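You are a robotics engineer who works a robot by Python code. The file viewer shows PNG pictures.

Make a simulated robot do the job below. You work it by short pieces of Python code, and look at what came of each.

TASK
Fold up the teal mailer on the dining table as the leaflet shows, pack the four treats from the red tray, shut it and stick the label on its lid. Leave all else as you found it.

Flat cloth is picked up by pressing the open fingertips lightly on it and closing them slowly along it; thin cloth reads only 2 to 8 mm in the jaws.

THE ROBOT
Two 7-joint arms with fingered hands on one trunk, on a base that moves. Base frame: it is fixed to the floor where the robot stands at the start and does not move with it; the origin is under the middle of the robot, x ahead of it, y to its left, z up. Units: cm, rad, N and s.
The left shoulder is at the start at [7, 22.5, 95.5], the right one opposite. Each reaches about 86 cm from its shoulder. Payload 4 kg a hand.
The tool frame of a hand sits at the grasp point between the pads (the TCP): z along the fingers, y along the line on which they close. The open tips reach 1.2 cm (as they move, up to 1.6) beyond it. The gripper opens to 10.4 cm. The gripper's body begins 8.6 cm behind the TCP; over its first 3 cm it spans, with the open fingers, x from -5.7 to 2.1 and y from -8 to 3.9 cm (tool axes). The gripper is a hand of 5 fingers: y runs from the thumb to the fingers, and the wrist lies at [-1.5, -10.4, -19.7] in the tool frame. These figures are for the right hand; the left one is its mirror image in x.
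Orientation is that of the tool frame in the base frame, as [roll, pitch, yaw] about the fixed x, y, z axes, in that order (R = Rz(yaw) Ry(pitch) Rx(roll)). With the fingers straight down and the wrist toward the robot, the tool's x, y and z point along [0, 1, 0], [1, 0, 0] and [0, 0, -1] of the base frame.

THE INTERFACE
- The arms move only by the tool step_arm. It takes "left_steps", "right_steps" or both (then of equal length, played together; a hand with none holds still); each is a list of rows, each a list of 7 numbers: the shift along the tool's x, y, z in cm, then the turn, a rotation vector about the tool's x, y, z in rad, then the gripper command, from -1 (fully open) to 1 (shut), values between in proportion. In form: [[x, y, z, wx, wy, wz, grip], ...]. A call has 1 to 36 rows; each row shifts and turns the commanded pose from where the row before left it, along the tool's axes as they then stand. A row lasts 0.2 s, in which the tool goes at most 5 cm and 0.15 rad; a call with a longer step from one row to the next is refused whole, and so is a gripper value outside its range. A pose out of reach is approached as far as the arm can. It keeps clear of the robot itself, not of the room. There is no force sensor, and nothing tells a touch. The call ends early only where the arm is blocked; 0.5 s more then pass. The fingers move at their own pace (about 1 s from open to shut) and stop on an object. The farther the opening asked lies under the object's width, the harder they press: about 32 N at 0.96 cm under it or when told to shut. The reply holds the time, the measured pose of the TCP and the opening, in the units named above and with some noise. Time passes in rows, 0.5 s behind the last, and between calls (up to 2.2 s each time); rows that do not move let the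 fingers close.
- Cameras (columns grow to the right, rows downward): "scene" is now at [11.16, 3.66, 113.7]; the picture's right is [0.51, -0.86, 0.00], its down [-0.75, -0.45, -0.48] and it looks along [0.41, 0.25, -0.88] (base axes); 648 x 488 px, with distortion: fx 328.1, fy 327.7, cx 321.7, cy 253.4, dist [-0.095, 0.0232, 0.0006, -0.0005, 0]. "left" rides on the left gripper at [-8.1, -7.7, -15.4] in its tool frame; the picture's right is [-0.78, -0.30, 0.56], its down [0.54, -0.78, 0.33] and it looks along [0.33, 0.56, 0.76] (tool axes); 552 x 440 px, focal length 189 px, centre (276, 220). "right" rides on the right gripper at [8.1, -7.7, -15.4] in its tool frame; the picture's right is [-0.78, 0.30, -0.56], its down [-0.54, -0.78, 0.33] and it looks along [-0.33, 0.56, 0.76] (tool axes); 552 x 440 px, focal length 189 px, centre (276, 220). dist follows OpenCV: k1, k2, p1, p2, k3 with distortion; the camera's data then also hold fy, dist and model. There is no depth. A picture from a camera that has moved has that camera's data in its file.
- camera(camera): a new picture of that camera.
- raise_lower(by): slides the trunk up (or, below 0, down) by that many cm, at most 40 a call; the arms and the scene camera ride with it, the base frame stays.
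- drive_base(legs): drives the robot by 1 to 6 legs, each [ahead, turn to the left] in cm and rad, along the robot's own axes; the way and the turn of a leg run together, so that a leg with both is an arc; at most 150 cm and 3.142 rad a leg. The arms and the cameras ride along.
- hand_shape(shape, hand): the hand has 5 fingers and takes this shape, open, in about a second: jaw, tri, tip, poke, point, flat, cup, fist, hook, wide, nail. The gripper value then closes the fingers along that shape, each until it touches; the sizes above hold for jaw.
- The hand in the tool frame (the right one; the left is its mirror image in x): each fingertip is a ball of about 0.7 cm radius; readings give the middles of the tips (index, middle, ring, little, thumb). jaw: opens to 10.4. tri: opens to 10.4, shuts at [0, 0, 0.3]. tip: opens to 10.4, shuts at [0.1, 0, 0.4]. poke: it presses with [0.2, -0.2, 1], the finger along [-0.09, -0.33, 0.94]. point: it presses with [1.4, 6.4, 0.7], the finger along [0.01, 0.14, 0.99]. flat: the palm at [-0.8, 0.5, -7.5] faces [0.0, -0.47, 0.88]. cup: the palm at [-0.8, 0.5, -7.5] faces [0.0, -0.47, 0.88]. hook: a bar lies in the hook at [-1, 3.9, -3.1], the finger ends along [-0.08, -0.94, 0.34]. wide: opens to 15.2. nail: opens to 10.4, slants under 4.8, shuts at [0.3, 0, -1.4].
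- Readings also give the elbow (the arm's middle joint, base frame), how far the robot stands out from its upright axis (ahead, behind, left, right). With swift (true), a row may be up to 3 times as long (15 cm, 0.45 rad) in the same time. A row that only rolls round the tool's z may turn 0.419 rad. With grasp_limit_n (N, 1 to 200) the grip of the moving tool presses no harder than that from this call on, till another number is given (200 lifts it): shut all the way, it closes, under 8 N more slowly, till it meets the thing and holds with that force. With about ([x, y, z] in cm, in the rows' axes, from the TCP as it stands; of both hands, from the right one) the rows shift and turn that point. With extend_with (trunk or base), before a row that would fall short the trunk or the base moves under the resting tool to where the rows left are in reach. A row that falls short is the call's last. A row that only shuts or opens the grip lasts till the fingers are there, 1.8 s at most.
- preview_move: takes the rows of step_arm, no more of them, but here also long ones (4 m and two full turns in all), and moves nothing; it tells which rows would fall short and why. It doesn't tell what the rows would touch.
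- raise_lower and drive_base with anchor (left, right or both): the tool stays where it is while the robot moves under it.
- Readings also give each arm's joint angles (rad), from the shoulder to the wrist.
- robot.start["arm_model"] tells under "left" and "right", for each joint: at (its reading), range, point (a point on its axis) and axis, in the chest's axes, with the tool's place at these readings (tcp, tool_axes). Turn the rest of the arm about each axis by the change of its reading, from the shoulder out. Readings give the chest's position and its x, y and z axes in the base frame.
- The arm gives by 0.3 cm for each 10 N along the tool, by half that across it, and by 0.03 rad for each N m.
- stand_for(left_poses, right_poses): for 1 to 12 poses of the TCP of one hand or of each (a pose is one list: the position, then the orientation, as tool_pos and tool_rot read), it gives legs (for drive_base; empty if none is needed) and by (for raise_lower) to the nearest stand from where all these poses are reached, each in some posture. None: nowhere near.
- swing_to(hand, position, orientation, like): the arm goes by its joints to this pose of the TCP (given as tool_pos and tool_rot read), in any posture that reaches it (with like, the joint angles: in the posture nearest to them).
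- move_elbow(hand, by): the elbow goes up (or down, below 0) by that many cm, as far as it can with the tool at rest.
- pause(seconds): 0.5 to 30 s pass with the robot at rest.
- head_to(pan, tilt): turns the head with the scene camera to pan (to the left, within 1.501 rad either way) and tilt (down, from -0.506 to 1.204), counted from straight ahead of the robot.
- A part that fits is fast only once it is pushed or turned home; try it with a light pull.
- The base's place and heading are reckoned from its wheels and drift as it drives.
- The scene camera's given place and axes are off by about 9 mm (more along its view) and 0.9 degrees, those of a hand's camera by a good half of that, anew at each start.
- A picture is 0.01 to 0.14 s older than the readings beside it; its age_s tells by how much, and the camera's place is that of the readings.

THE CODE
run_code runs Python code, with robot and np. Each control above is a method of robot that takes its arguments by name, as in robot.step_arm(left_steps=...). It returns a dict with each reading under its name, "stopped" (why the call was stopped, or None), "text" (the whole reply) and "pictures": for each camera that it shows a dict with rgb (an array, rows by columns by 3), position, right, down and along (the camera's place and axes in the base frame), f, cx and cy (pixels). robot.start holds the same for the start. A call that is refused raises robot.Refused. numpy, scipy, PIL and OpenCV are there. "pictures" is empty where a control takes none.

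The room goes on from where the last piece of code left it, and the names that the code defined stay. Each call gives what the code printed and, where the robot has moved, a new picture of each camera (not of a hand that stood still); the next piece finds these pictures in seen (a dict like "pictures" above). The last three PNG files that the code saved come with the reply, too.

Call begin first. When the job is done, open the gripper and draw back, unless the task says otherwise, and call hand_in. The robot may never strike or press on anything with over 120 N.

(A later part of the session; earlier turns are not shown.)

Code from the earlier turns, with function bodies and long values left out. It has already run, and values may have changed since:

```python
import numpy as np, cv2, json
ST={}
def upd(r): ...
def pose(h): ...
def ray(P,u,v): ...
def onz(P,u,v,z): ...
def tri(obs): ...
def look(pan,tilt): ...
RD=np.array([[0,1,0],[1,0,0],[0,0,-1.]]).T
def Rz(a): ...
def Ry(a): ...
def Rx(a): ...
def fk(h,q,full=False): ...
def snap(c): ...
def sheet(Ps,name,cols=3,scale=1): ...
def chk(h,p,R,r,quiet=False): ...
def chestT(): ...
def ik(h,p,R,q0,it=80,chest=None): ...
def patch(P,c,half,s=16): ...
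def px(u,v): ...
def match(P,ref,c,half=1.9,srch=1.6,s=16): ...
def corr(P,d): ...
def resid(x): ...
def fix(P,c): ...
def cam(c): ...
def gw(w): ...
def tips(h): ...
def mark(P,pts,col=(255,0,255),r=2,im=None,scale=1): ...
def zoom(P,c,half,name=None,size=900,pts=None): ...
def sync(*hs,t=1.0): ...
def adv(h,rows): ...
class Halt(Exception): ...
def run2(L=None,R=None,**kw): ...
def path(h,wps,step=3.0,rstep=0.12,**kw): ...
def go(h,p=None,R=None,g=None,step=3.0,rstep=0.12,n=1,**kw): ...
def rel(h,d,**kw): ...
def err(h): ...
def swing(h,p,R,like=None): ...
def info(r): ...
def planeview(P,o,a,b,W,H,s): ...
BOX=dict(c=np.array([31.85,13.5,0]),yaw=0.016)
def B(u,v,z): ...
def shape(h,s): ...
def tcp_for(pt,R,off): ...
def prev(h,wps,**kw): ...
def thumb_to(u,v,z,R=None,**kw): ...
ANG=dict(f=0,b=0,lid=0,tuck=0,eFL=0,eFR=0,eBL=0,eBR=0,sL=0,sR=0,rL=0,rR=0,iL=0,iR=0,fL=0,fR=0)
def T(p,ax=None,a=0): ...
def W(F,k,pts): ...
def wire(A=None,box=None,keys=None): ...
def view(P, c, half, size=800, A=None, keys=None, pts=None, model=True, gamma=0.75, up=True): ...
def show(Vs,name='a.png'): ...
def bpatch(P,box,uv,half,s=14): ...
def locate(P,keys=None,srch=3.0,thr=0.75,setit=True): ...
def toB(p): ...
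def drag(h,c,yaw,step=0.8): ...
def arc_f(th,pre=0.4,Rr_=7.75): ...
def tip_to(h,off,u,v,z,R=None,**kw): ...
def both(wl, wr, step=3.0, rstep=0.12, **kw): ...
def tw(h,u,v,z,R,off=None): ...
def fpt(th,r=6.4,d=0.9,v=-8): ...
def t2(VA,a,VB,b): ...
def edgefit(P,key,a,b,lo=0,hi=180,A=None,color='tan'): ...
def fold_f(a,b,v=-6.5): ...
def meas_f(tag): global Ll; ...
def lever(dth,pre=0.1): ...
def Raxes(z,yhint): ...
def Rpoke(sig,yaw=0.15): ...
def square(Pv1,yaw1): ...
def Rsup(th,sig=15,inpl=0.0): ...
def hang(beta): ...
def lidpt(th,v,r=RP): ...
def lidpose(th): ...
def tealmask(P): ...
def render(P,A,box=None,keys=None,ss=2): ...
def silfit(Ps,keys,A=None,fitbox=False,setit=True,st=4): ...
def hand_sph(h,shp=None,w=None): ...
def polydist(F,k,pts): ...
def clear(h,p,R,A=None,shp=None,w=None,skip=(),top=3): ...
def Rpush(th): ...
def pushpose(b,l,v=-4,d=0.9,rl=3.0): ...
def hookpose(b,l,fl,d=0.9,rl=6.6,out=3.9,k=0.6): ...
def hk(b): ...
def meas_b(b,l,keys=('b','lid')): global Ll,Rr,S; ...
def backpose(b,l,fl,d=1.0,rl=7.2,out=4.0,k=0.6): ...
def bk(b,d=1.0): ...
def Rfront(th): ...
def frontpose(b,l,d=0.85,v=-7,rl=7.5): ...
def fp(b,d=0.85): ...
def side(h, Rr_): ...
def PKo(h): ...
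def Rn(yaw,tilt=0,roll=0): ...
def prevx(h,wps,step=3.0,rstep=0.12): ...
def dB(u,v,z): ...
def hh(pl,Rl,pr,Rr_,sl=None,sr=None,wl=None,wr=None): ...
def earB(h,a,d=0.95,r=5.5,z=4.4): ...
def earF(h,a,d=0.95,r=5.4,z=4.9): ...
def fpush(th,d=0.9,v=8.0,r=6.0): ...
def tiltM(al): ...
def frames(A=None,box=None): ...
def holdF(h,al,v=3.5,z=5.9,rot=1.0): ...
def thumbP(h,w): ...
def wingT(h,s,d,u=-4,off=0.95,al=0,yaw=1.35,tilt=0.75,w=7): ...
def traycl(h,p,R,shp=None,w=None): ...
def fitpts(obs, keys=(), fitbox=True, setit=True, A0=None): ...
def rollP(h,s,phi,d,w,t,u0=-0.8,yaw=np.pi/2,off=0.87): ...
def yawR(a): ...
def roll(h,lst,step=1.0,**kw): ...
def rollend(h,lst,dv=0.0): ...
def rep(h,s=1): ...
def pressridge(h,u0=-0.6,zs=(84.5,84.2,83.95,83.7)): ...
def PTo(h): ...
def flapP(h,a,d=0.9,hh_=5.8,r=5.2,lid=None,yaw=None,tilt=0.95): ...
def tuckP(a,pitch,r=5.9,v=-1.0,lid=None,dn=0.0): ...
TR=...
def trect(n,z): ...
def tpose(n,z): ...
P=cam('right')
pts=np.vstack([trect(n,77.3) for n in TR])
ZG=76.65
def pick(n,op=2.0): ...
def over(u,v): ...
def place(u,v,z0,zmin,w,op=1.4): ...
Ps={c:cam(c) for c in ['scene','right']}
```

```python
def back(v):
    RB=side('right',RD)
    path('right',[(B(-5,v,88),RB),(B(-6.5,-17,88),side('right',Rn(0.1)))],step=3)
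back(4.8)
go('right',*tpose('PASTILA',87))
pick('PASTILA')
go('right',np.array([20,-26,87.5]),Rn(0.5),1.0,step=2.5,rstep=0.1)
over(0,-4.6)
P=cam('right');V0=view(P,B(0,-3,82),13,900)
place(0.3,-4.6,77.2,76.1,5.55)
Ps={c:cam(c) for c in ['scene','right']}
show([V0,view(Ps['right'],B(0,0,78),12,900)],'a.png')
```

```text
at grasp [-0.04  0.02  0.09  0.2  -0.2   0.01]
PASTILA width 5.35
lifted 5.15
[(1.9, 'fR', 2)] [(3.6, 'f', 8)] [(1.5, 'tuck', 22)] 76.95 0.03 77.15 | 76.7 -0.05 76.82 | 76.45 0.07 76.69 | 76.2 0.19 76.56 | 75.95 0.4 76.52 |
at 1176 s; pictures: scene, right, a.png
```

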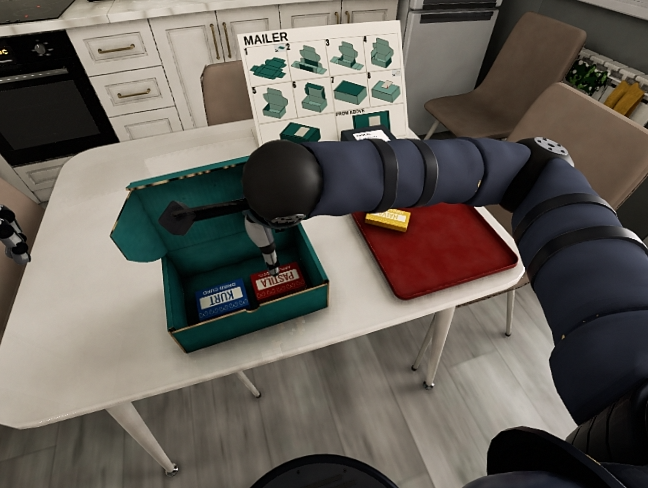

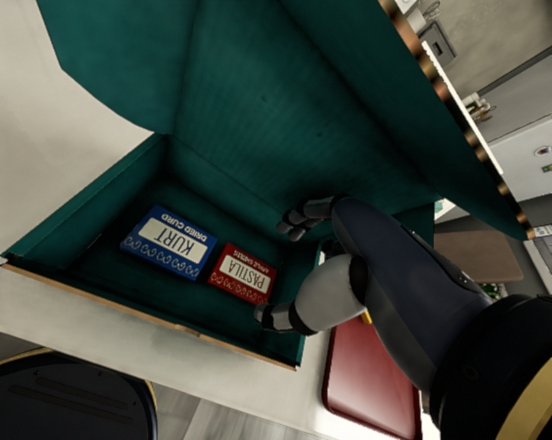

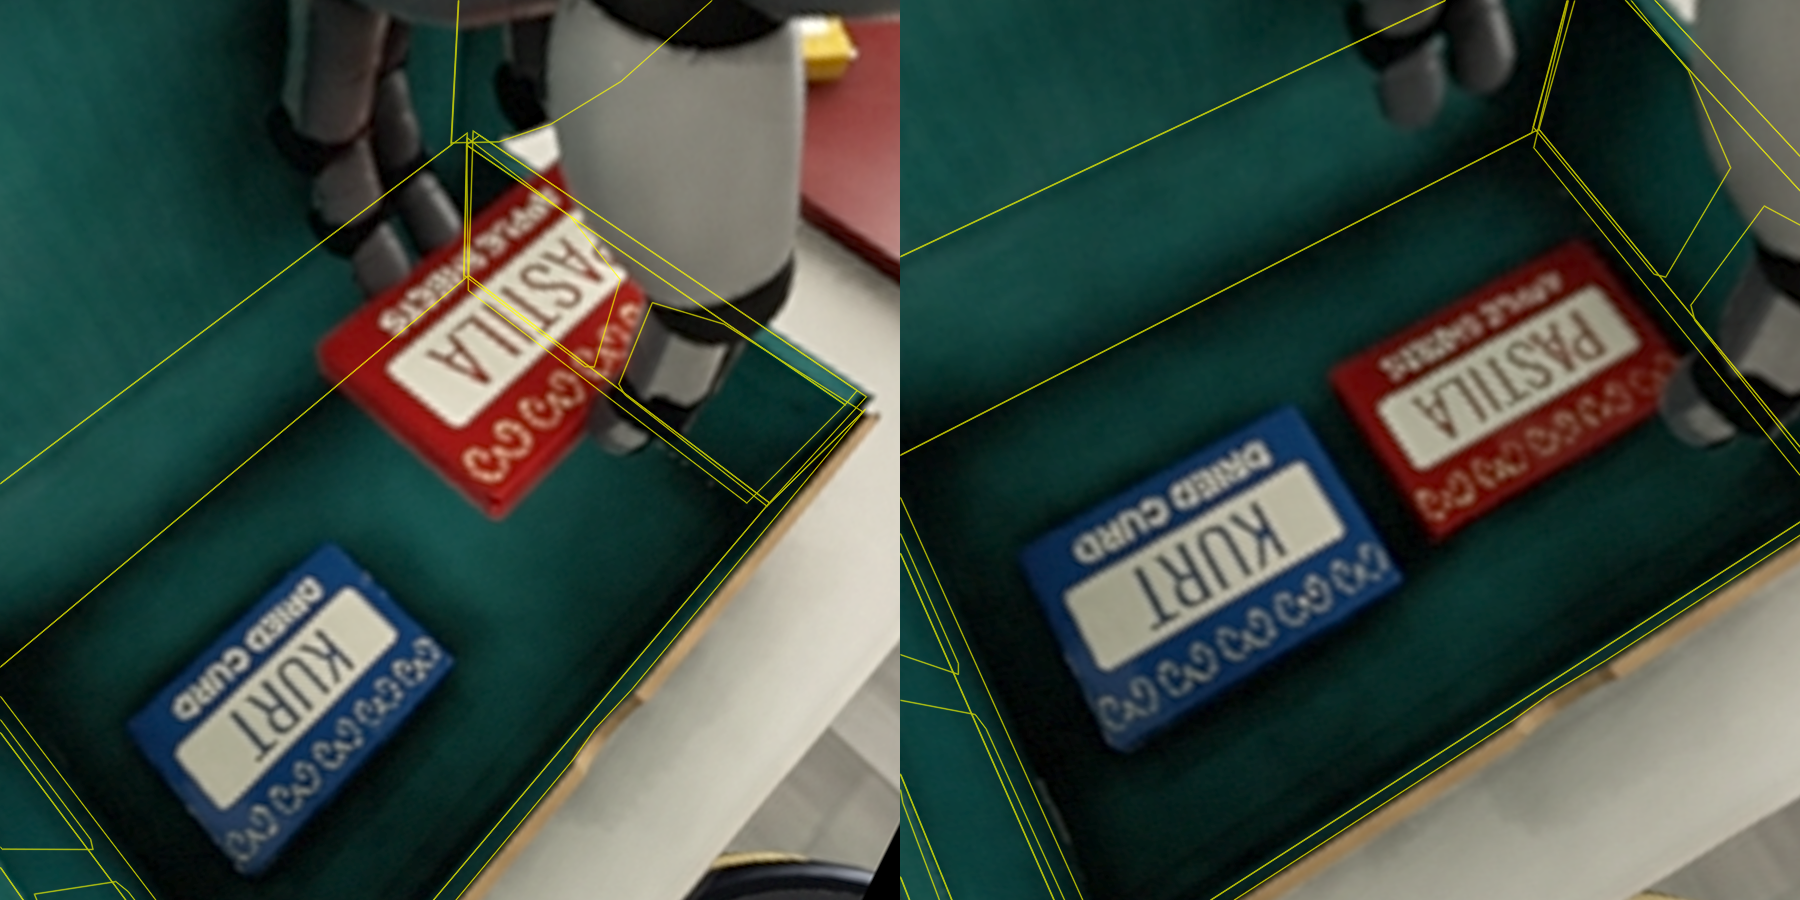

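```python
back(-4.6)
for z in [87,76.6]:
    p,R=tpose('HALVA',z);print(np.round(ik('right',p,R,ST['right_joint angles'])[0],2),clear('right',p,R,None,'tri',7,top=2))
go('right',np.array([22,-26,88]),Rn(0.0))
go('right',np.array([34,-28,88]),Rn(-0.3))
go('right',*tpose('HALVA',86))
pick('HALVA')
go('right',np.array([31,-29,87.5]),Rn(-0.2),1.0,step=2.5,rstep=0.1)
go('right',np.array([21,-25,87.5]),Rn(0.0),1.0,step=2.5,rstep=0.1)
over(0,-4.6)
P=cam('right');V0=view(P,B(0,-3,82),13,900)
place(0.3,-4.6,79.2,77.3,5.0)
Ps={c:cam(c) for c in ['scene','right']}
show([V0,view(Ps['right'],B(0,0,78),12,900)],'a.png')
```

```text
[ 1.46  0.98 -1.34  1.9   0.9  -1.67  1.45] [(7.5, 'fR', 29), (7.6, 'lid', 29)]
[ 1.27  0.97 -1.42  1.87  0.73 -1.5   1.56] [(0.5, 'table', 4), (4.5, 'fR', 29)]
at grasp [-0.02  0.11  0.13  0.05 -0.22  0.13]
HALVA width 4.5
lifted 4.26
[(1.9, 'fR', 2)] [(3.6, 'f', 8)] [(1.5, 'tuck', 22)] 78.95 0.01 79.11 | 78.7 -0.08 78.77 | 78.45 -0.07 78.53 | 78.2 -0.09 78.26 | 77.95 -0.11 77.99 | 77.7 -0.02 77.83 | 77.45 0.19 77.79 | 77.2 0.35 77.7 |
at 1206 s; pictures: scene, right, a.png
```

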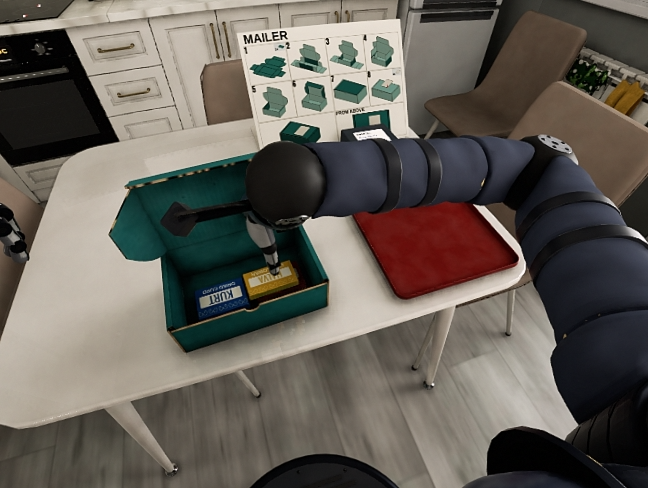

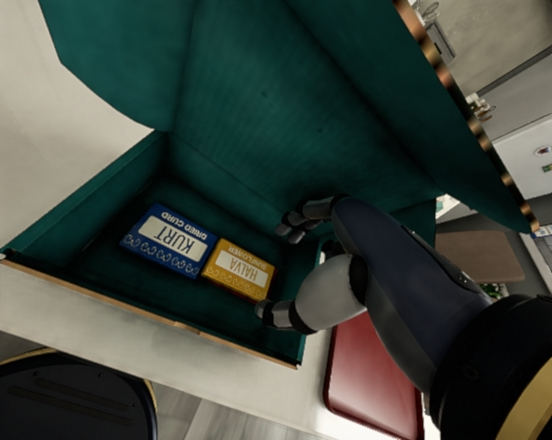

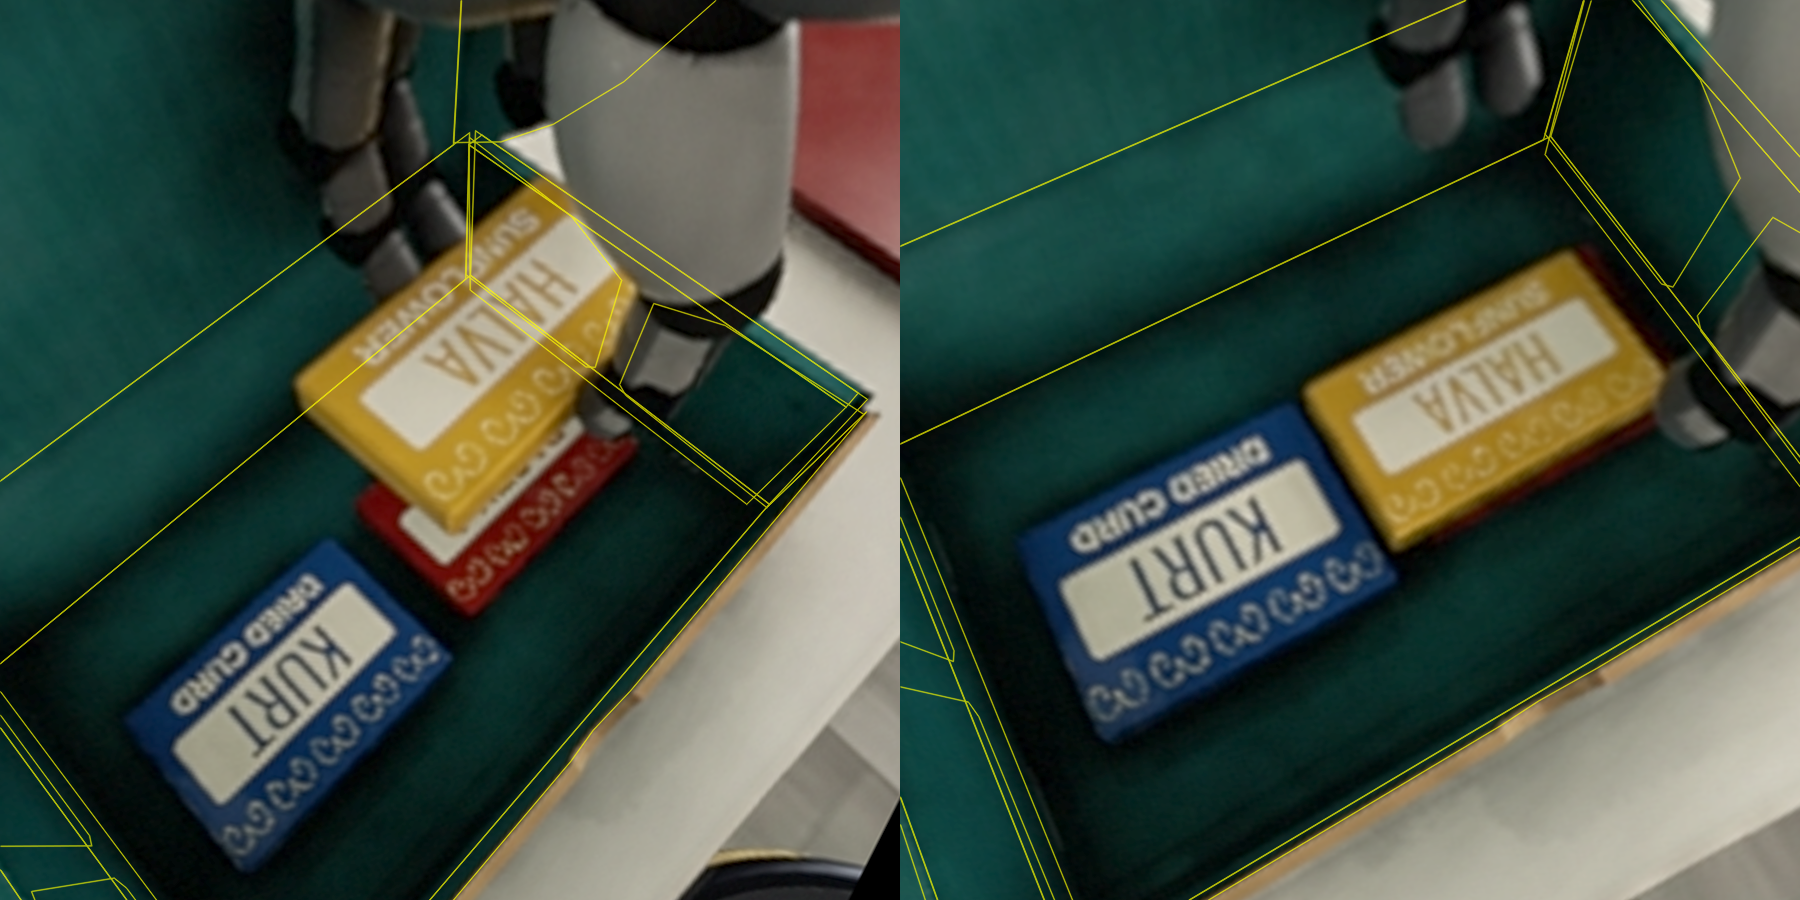

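```python
back(-4.6)
go('right',np.array([22,-30,89]),Rn(0.8))
upd(robot.drive_base(legs=[[6,0]]));sync('left','right')
look(-0.6,0.8);S2=cam('scene')
go('right',np.array([33,-36,87]),Rn(1.4),gw(9.6))
P=cam('right');print(ST['right_joint angles'],ST['robot x, y, heading'])
LAB=np.array([[47.6,-27.35,82.2],[47.9,-35.2,82.2],[59.3,-35.0,82.3],[59.2,-27.4,82.3]])
pts=np.vstack([trect('TEA',77.0),LAB])
show([view(S2,[46,-33,79],14,900,model=False,pts=pts),view(P,[44,-34,79],12,900,model=False,pts=pts)],'a.png')
```

```text
[1.33, 1.283, -1.169, 1.454, 2.093, -1.511, -1.223] [-15.74, 4.41, 0.0]
at 1216 s; pictures: scene, right, left, a.png
```

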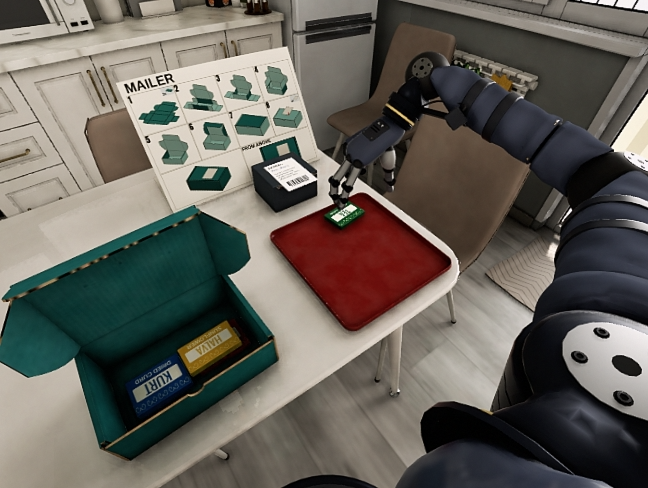

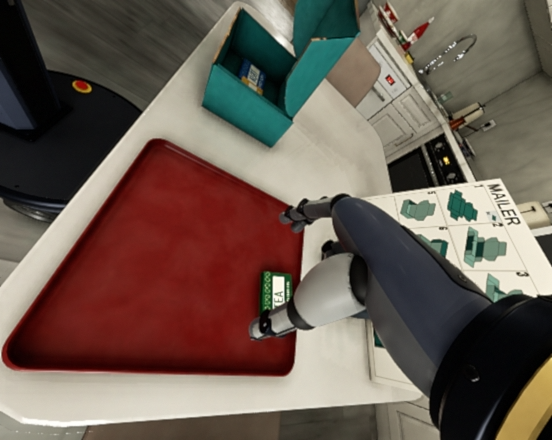

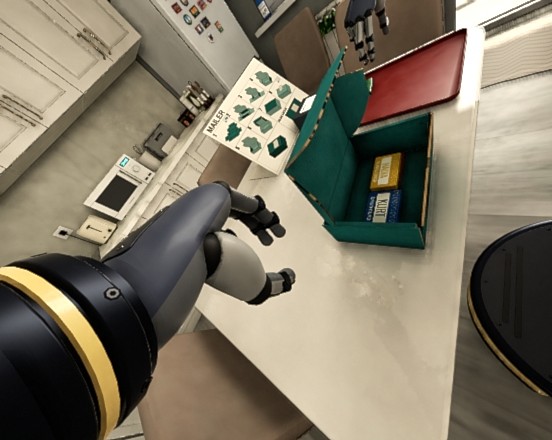

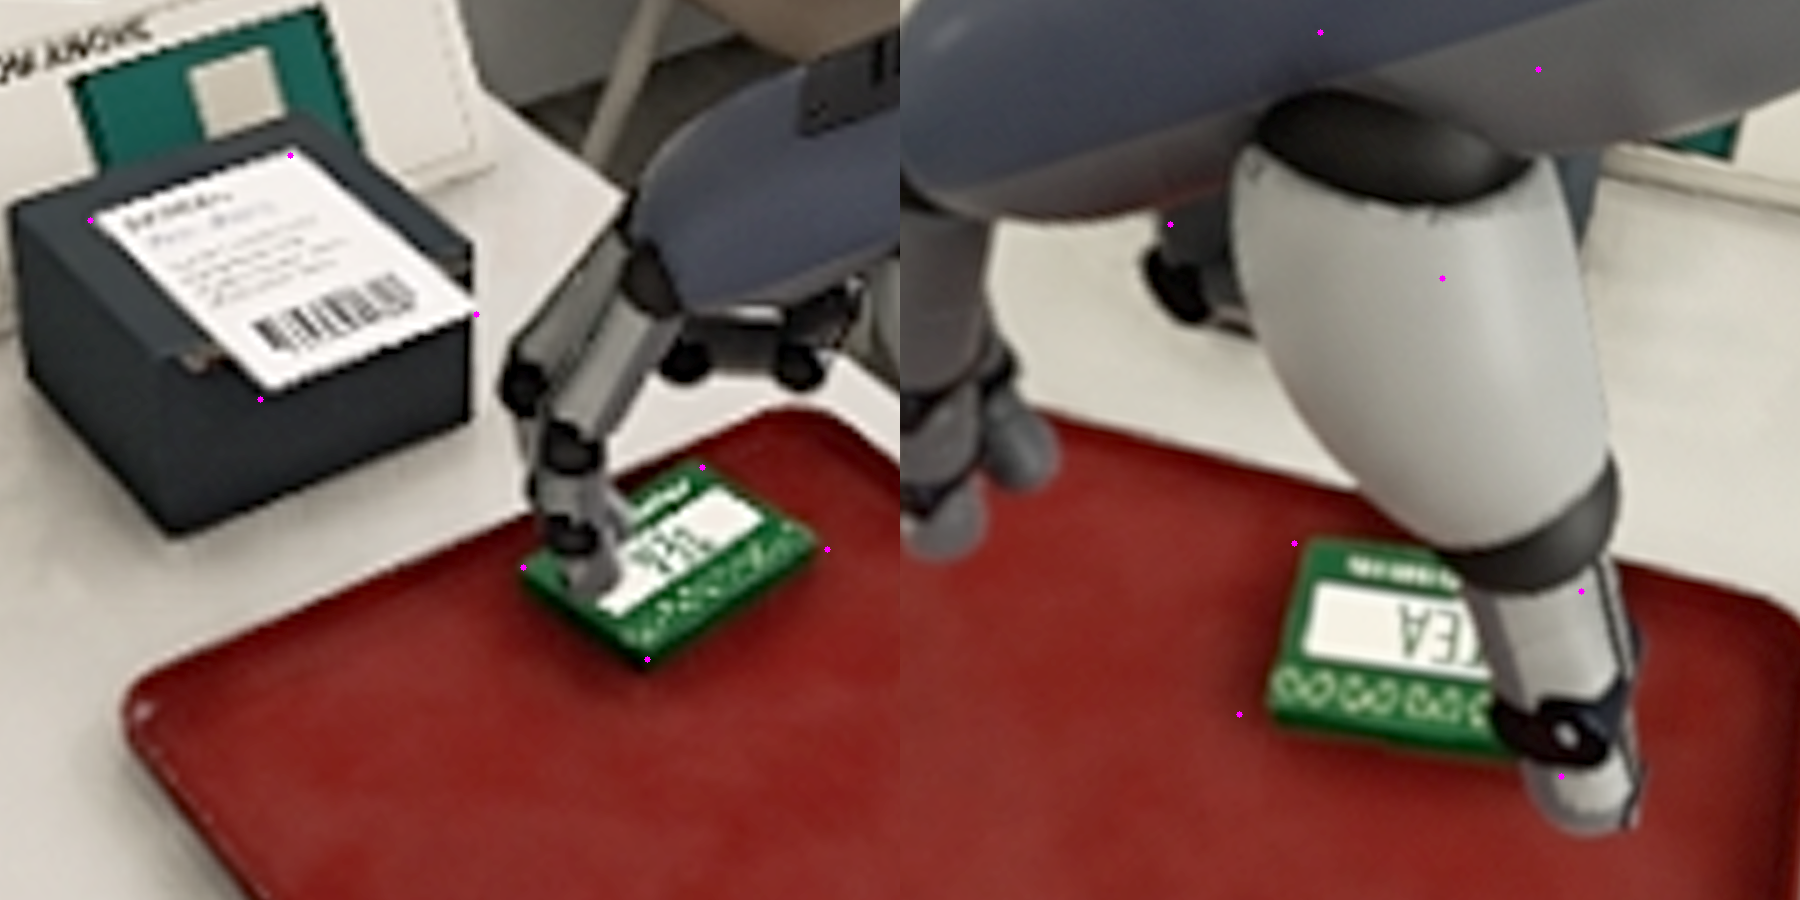

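```python
Va=view(S2,[46,-33,79],14,900,model=False);Vb=view(P,[44,-34,79],12,900,model=False)
a=tri([(Va,638,648),(Vb,371,703)]);b=tri([(Va,524,563),(Vb,409,540)]);print(a,b)
zt=(a[0][2]+b[0][2])/2
cs=np.array([onz(Va,u,v,zt) for u,v in [(638,648),(524,563),(697,459),(820,537)]]);print(np.round(cs,2),cs.mean(0))
print(np.round([onz(Va,u,v,82.2) for u,v in [(270,392),(483,306),(290,148),(94,216)]],2))
```

```text
(array([ 37.57, -34.26,  76.49]), array([0.06, 0.06])) (array([ 42.4 , -33.39,  76.8 ]), array([0.01, 0.01]))
[[ 37.51 -34.16  76.64]
 [ 42.54 -33.49  76.64]
 [ 43.83 -41.16  76.64]
 [ 38.59 -41.99  76.64]] [ 40.62 -37.7   76.64]
[[ 47.8  -27.77  82.2 ]
 [ 48.17 -35.62  82.2 ]
 [ 59.87 -35.32  82.2 ]
 [ 59.54 -27.68  82.2 ]]
at 1216 s; pictures: none, as the robot has not moved
```

```python
TR['TEA'].update(c=[40.15,-37.7],yaw=1.708,w=7.75);ZG=76.6
p,R=tpose('TEA',ZG);print(np.round(ik('right',p,R,ST['right_joint angles'])[0],2))
go('right',*tpose('TEA',87))
pick('TEA',op=1.9)
go('right',np.array([31,-33,87.5]),Rn(1.1),1.0,step=2.5,rstep=0.1)
go('right',np.array([27,-26,87.5]),Rn(0.5),1.0,step=2.5,rstep=0.1)
upd(robot.drive_base(legs=[[-7,0]]));sync('left','right')
look(-0.1,0.85);S=cam('scene')
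silfit([S],['lid','tuck'],st=2,fitbox=True)
P=cam('right');print(ST['right_gripper_width'])
show([view(S,B(0,-6,82),24,900),view(P,pose('right')[0],10,900,model=False)],'a.png')
```

```text
[ 1.28  0.92 -1.25  0.85  2.01 -1.67 -1.78]
at grasp [-0.1  -0.14 -0.08  0.01 -0.29  0.14]
TEA width 7.42
lifted 7.43
{'lid': 3.1, 'tuck': 59.0} [25.61  4.27] 0.073 cost 1162
7.39
at 1231 s; pictures: scene, right, left, a.png
```

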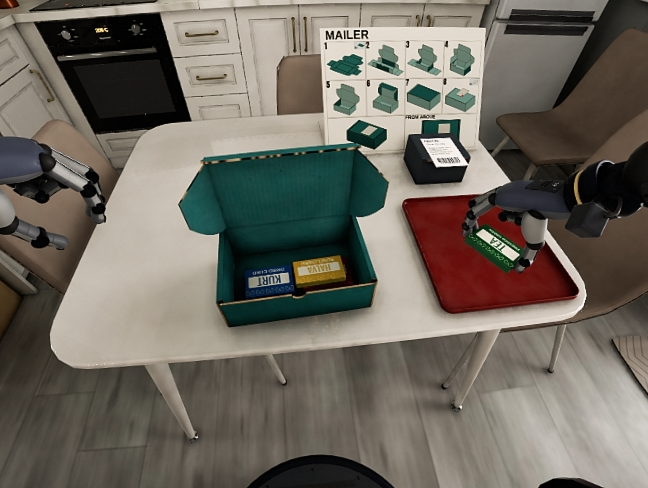

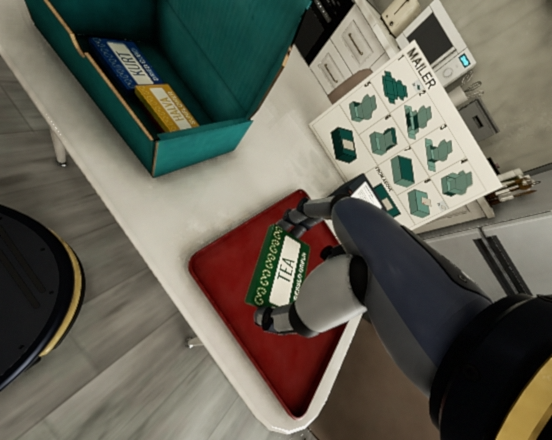

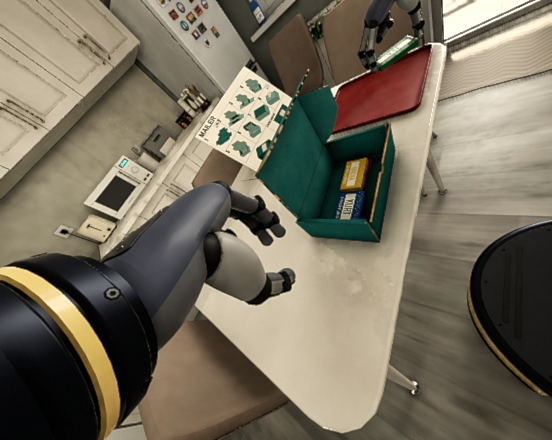

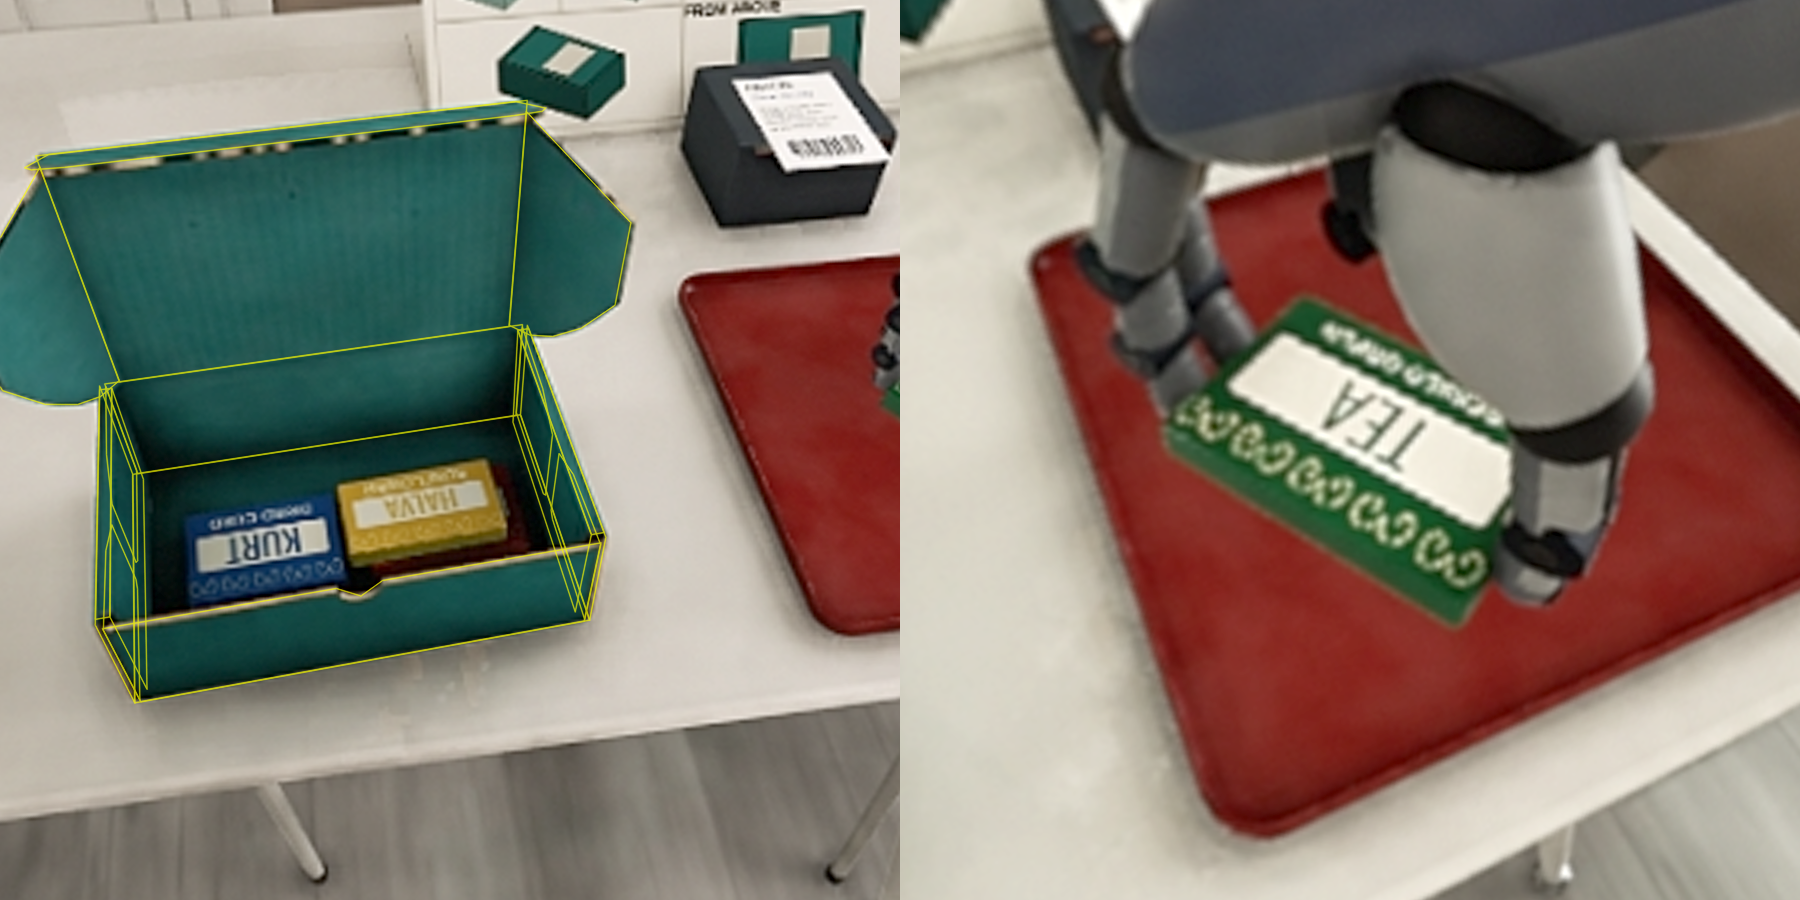

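```python
RB=side('right',RD)
wps=[(B(-7,-19,87.5),side('right',Rn(0.1))),(B(-6.5,-8,87.5),RB),(B(-4,5.3,87),RB),(B(0,5.3,86.3),RB)]
for p,R in wps: print(clear('right',p,R,None,'tri',7.5,top=1),np.round(ik('right',p,R,ST['right_joint angles'])[0],1))
path('right',wps,step=2.5,rstep=0.1)
place(0.3,5.1,79.5,77.8,7.5,op=1.3)
back(5.1)
go('right',np.array([8,-24,94]),Rn(0.9,-0.2))
look(0,0.9)
Ps={c:cam(c) for c in ['scene','right']}
silfit([Ps['scene']],['lid','tuck','fL','fR'],st=2,fitbox=True)
show([view(Ps['scene'],B(0,0,82),18,1000)],'a.png')
```

```text
[(4.1, 'fR', 2)] [ 1.4  1.1 -1.2  2.4  1.1 -1.4  1.1]
[(4.0, 'iR', 4)] [ 1.5  0.7 -1.3  2.4  1.  -1.8  1.5]
[(3.1, 'f', 8)] [ 1.5  0.2 -1.4  2.   0.9 -1.8  1.6]
[(1.7, 'lid', 2)] [ 1.5  0.2 -1.4  1.9  0.9 -1.7  1.5]
79.25 0.04 79.3 | 79.0 -0.13 78.88 | 78.75 -0.12 78.64 | 78.5 -0.09 78.42 | 78.25 -0.11 78.15 | 78.0 0.0 78.01 | 77.75 0.22 77.98 | STOP/SHORT None ['right hand out of reach, approached as far as the arm can: row 3 (row 3: joint 4 at its end (1 is at the shoulder); short by 2.4 cm and 0.105 rad)']
left [18.13 28.14 99.11] [2.939, 0.001, 0.748] w 3.34 tri q [1.536, 1.485, -1.051, 2.265, 1.878, -1.093, 0.021] elb [-10.49, 59.35, 104.66]
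right [ 16.93 -16.08  89.85] [3.094, -0.013, 1.949] w 8.76 tri q [1.614, 1.335, -1.377, 2.51, 1.265, -1.218, 0.869] elb [-6.29, -49.86, 104.34]
t 1249.4 stopped None chest [-22.88, 4.5, 103.66] base [-22.68, 4.44, -0.004]
Traceback (most recent call last):
  File "code177", line 8, in <module>
    go('right',np.array([8,-24,94]),Rn(0.9,-0.2))
    ~~^^^^^^^^^^^^^^^^^^^^^^^^^^^^^^^^^^^^^^^^^^^
  File "code18", line 34, in go
    return path(h,[(p,R,g,n)],step,rstep,**kw)
  File "code18", line 32, in path
    return run2(**{'L' if h=='left' else 'R':rows},**kw)
  File "code18", line 26, in run2
    raise Halt()
Halt
at 1249 s; pictures: scene, right
```

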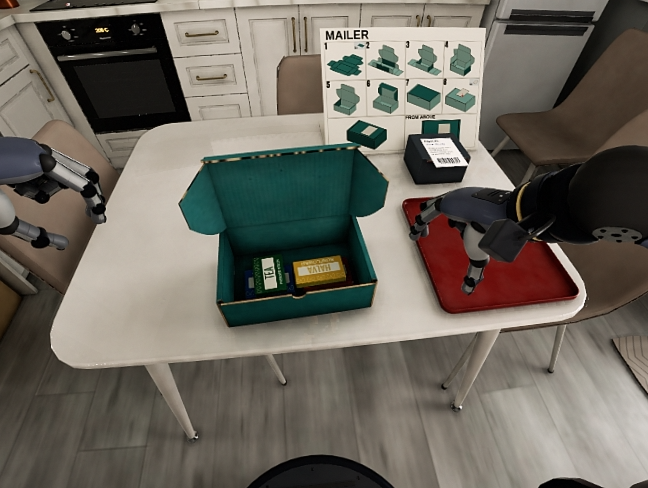

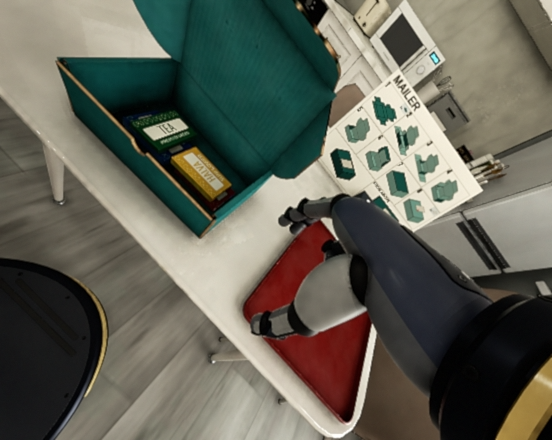

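```python
go('right',np.array([17,-22,92]),Rn(0.9,-0.1))
upd(robot.drive_base(legs=[[-5,0]]));upd(robot.raise_lower(by=-3));sync('left','right')
shape('left','point');shape('right','point')
look(0,0.8);S=cam('scene')
silfit([S],['lid','tuck','fL','fR'],st=2,fitbox=True)
print(ST['robot x, y, heading'],ST['chest position'])
def closeP(h,a,th,d=0.88): return flapP(h,a,d,hh_=11.2,r=4.4,lid=th,yaw=1.32,tilt=0.72)
for h in ['left','right']:
  q=[1.2,0.9,-1.0,1.4,2.4,-1.0,-1.2]
  for a,th,d in [(56,3,3),(56,3,.88),(93,0,.88),(93,30,.88),(93,60,.88)]:
    p,R=closeP(h,a,th,d);q,e=ik(h,p,R,q)
    print(h,a,th,np.round(toB(p+R@PTo(h)),1),np.round(q,2),round(e,3),clear(h,p,R,{'fL':a,'fR':a,'lid':th},'point',top=2,skip=(0,)))
show([view(S,B(0,0,84),20,900)],'a.png')
```

```text
{'lid': 3.2, 'tuck': 61.9, 'fL': 55.6, 'fR': 56.7} [25.58  4.22] 0.071 cost 1147
[-27.79, 4.52, -0.009] [-27.9, 4.5, 100.77]
left 56 3 [ 5.1 16.  94.1] [ 1.06  1.07 -0.94  1.54  2.51 -0.94 -1.21] 0.0 [(3.1, 'fL', 1), (5.8, 'lid', 1)]
left 56 3 [ 4.  14.2 94. ] [ 1.05  1.08 -0.95  1.61  2.5  -0.88 -1.18] 0.0 [(1.0, 'fL', 1), (4.8, 'lid', 1)]
left 93 0 [ 3.3 11.7 94.2] [ 1.07  1.06 -0.98  1.68  2.46 -0.81 -1.12] 0.0 [(1.4, 'fL', 1), (4.2, 'lid', 1)]
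left 93 30 [-1.7 11.7 90.5] [ 0.9   1.18 -0.95  1.86  2.51 -0.69 -1.22] 0.0 [(1.4, 'fL', 1), (3.7, 'lid', 1)]
left 93 60 [-4.2 11.7 84.8] [ 0.72  1.2  -0.93  1.9   2.58 -0.63 -1.42] 0.0 [(1.3, 'fL', 1), (2.3, 'rL', 1)]
right 56 3 [  5.1 -16.   94.1] [ 1.17  0.88 -0.97  1.23  2.51 -1.2  -1.29] 0.0 [(3.1, 'fR', 1), (5.8, 'lid', 1)]
right 56 3 [  4.  -14.2  94. ] [ 1.15  0.91 -0.97  1.33  2.51 -1.14 -1.26] 0.0 [(1.0, 'fR', 1), (4.8, 'lid', 1)]
right 93 0 [  3.3 -11.7  94.2] [ 1.14  0.91 -0.98  1.42  2.49 -1.06 -1.22] 0.0 [(1.4, 'fR', 1), (4.2, 'lid', 1)]
right 93 30 [ -1.7 -11.7  90.5] [ 0.98  1.04 -0.96  1.63  2.53 -0.96 -1.29] 0.0 [(1.4, 'fR', 1), (3.7, 'lid', 1)]
right 93 60 [ -4.2 -11.7  84.8] [ 0.83  1.08 -0.95  1.68  2.57 -0.91 -1.44] 0.0 [(1.3, 'fR', 1), (2.3, 'rR', 1)]
at 1258 s; pictures: scene, right, left, a.png
```

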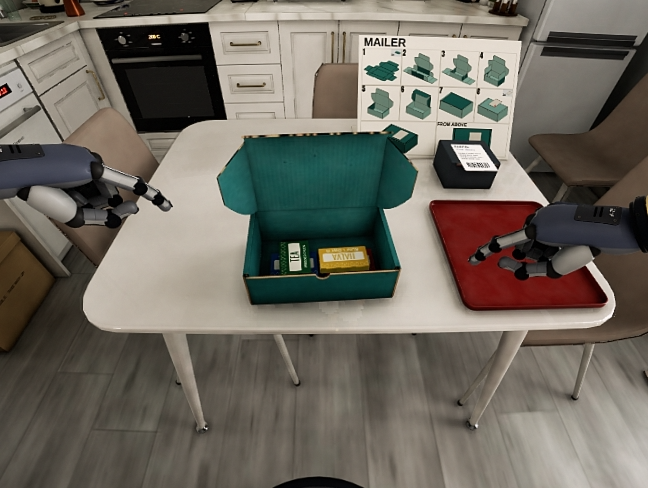

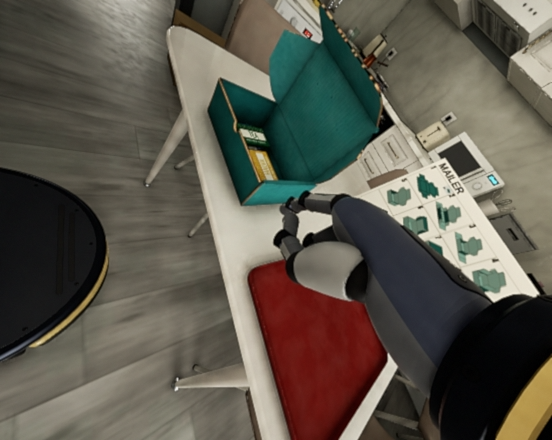

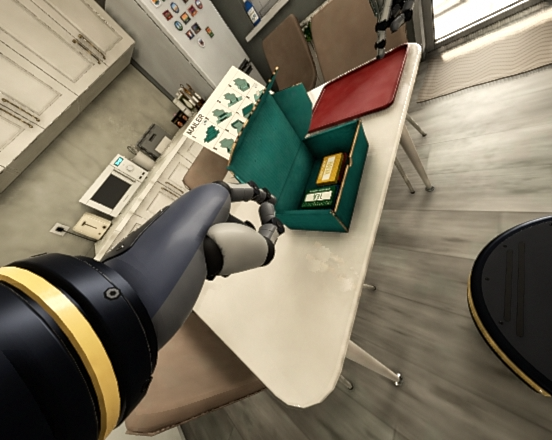

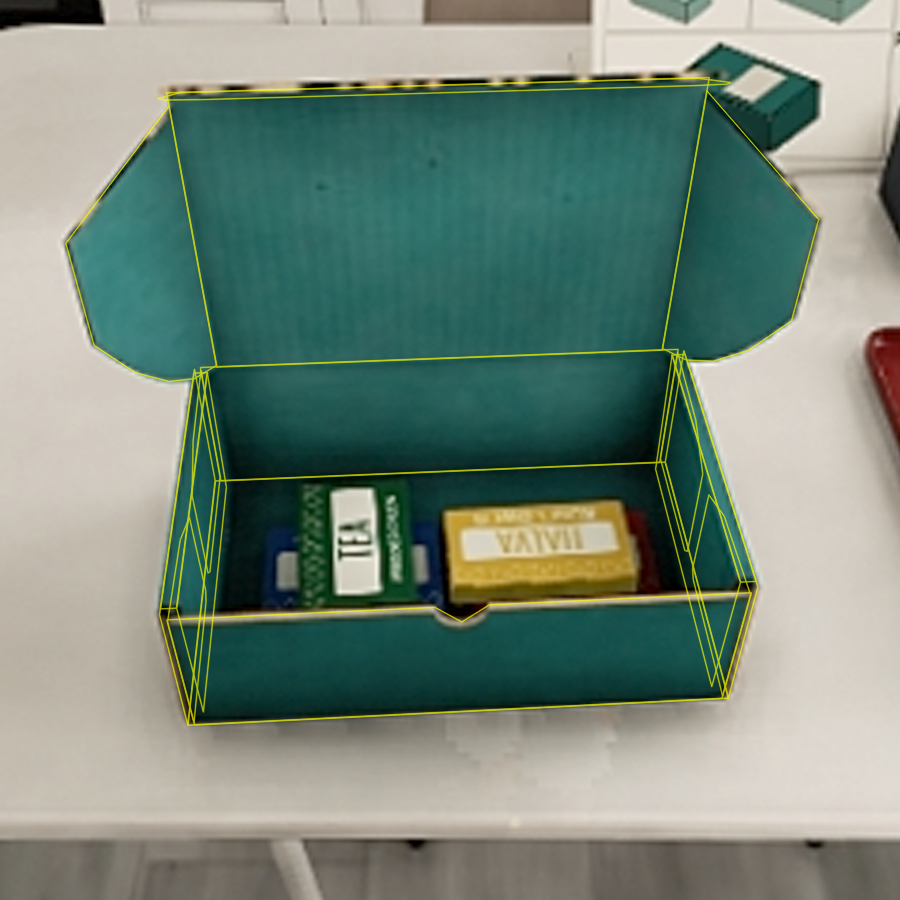

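```python
for h in ['left','right']:
    p,R=pose(h);print(h,np.round(R.T@(tips(h)[0]-p),2))
def bothC(lst,step=0.7):
    both([closeP('left',*a) for a in lst],[closeP('right',*a) for a in lst],step=step,rstep=0.1)
bothC([(60,3,7)],step=3);bothC([(56,3,2)],step=1.5)
bothC([(56,2.5,0.9),(63,1),(70,0),(78,0),(86,0),(93,0)])
ANG.update(fL=92,fR=92,lid=0)
Ps={c:cam(c) for c in ['scene','left','right']}
for h in ['left','right']: print(np.round(err(h),2),np.round(toB(tips(h)[0]),2))
silfit([Ps['scene']],['lid','fL','fR'],st=2,fitbox=True,setit=False)
show([view(Ps['scene'],B(2,0,87),17,1100)],'a.png')
```

```text
left [-1.39  6.21  0.05]
right [ 1.36  6.29 -0.04]
[ 0.19  0.23 -0.13 -0.05  0.22  0.01] [ 3.54 11.94 93.94]
[ 0.01 -0.08  0.06  0.12 -0.2  -0.22] [  3.26 -11.89  94.27]
{'lid': 4.2, 'fL': 91.6, 'fR': 93.2} [25.55  4.23] 0.061 cost 1107
at 1264 s; pictures: scene, right, left, a.png
```

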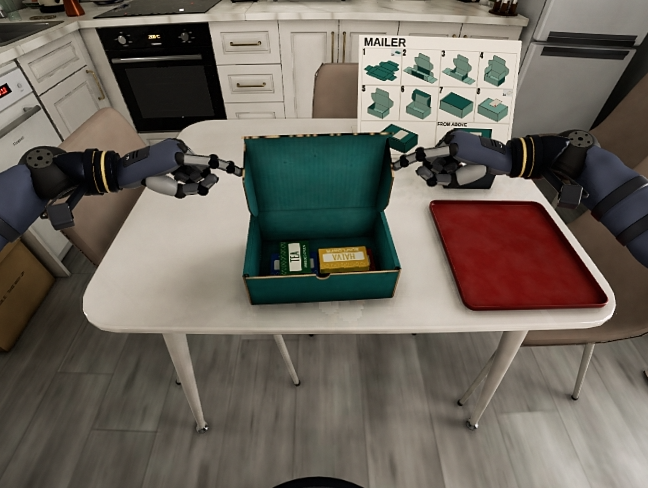

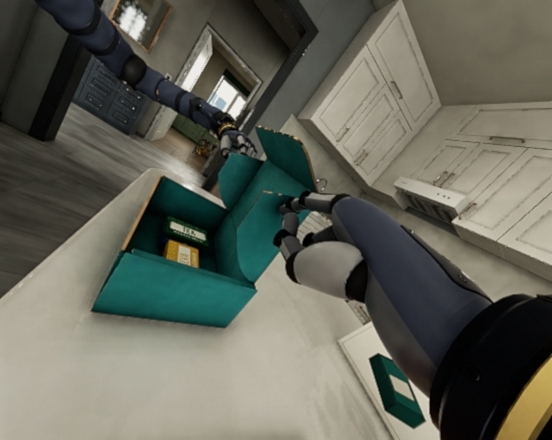

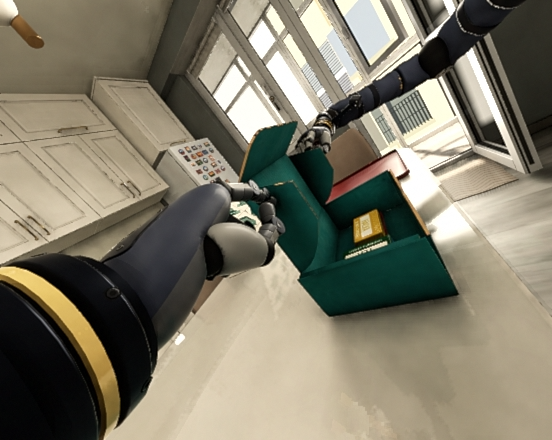

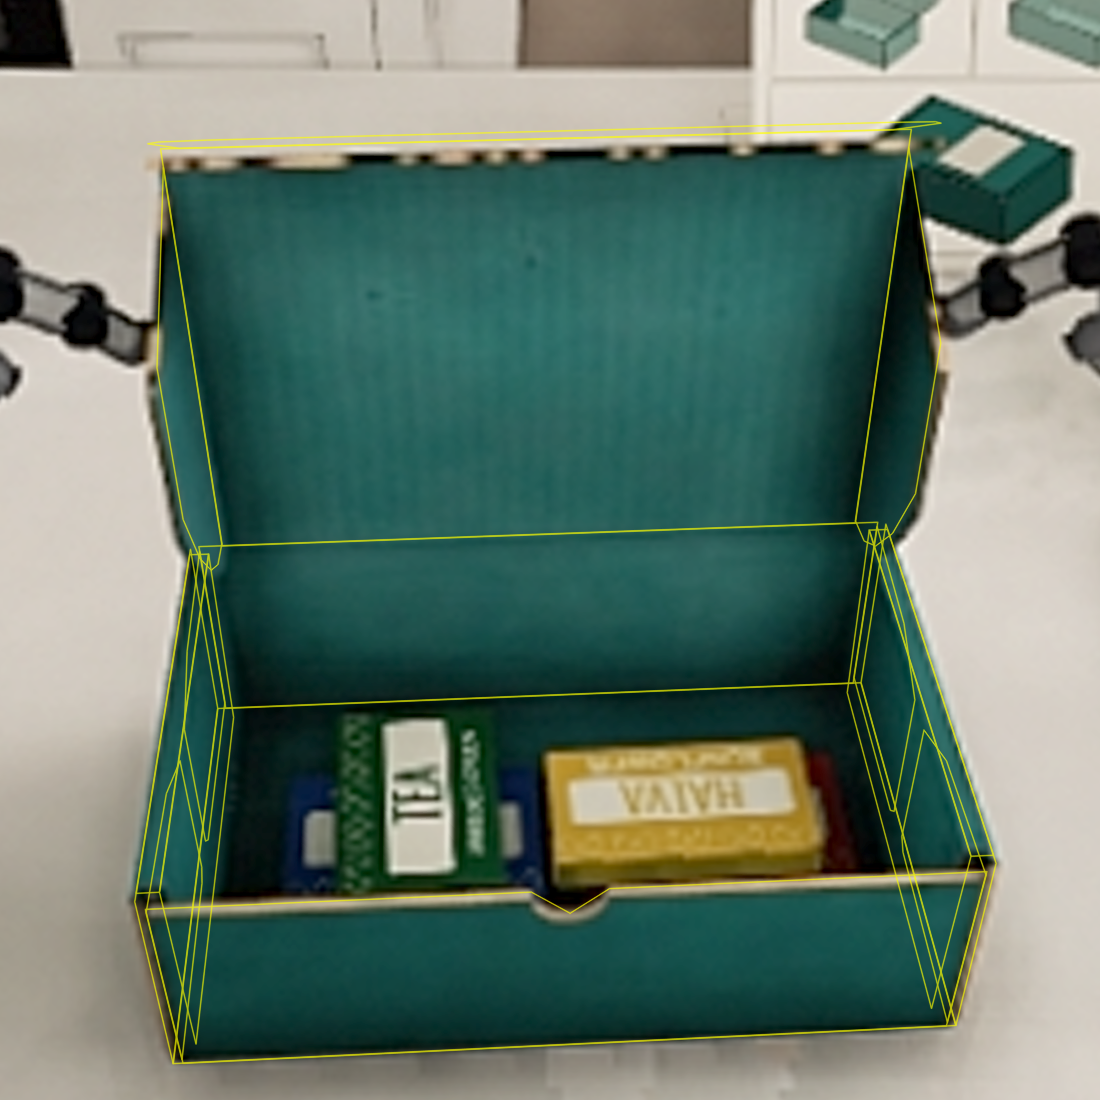

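```python
bothC([(94,t) for t in range(4,37,4)],step=0.7)
ANG.update(lid=39)
Ps={c:cam(c) for c in ['scene','left','right']}
for h in ['left','right']: print(np.round(err(h),2),np.round(toB(tips(h)[0]),2))
B0=dict(BOX);silfit([Ps['scene']],['lid'],st=3,fitbox=True)
show([view(Ps['scene'],B(0,0,85),17,1000)],'a.png');show([view(Ps['left'],B(2,11,85),10,800),view(Ps['right'],B(2,-11,85),10,800)],'b.png')
B1=dict(BOX);BOX.update(B0)
```

```text
[ 0.12  0.07 -0.22 -0.03  0.17  0.01] [-2.38 11.64 89.16]
[ 0.03  0.02  0.02  0.1  -0.25 -0.22] [ -2.52 -11.61  89.65]
{'lid': 23.7} [25.03  4.38] 0.122 cost 1778
at 1268 s; pictures: scene, right, left, a.png, b.png
```

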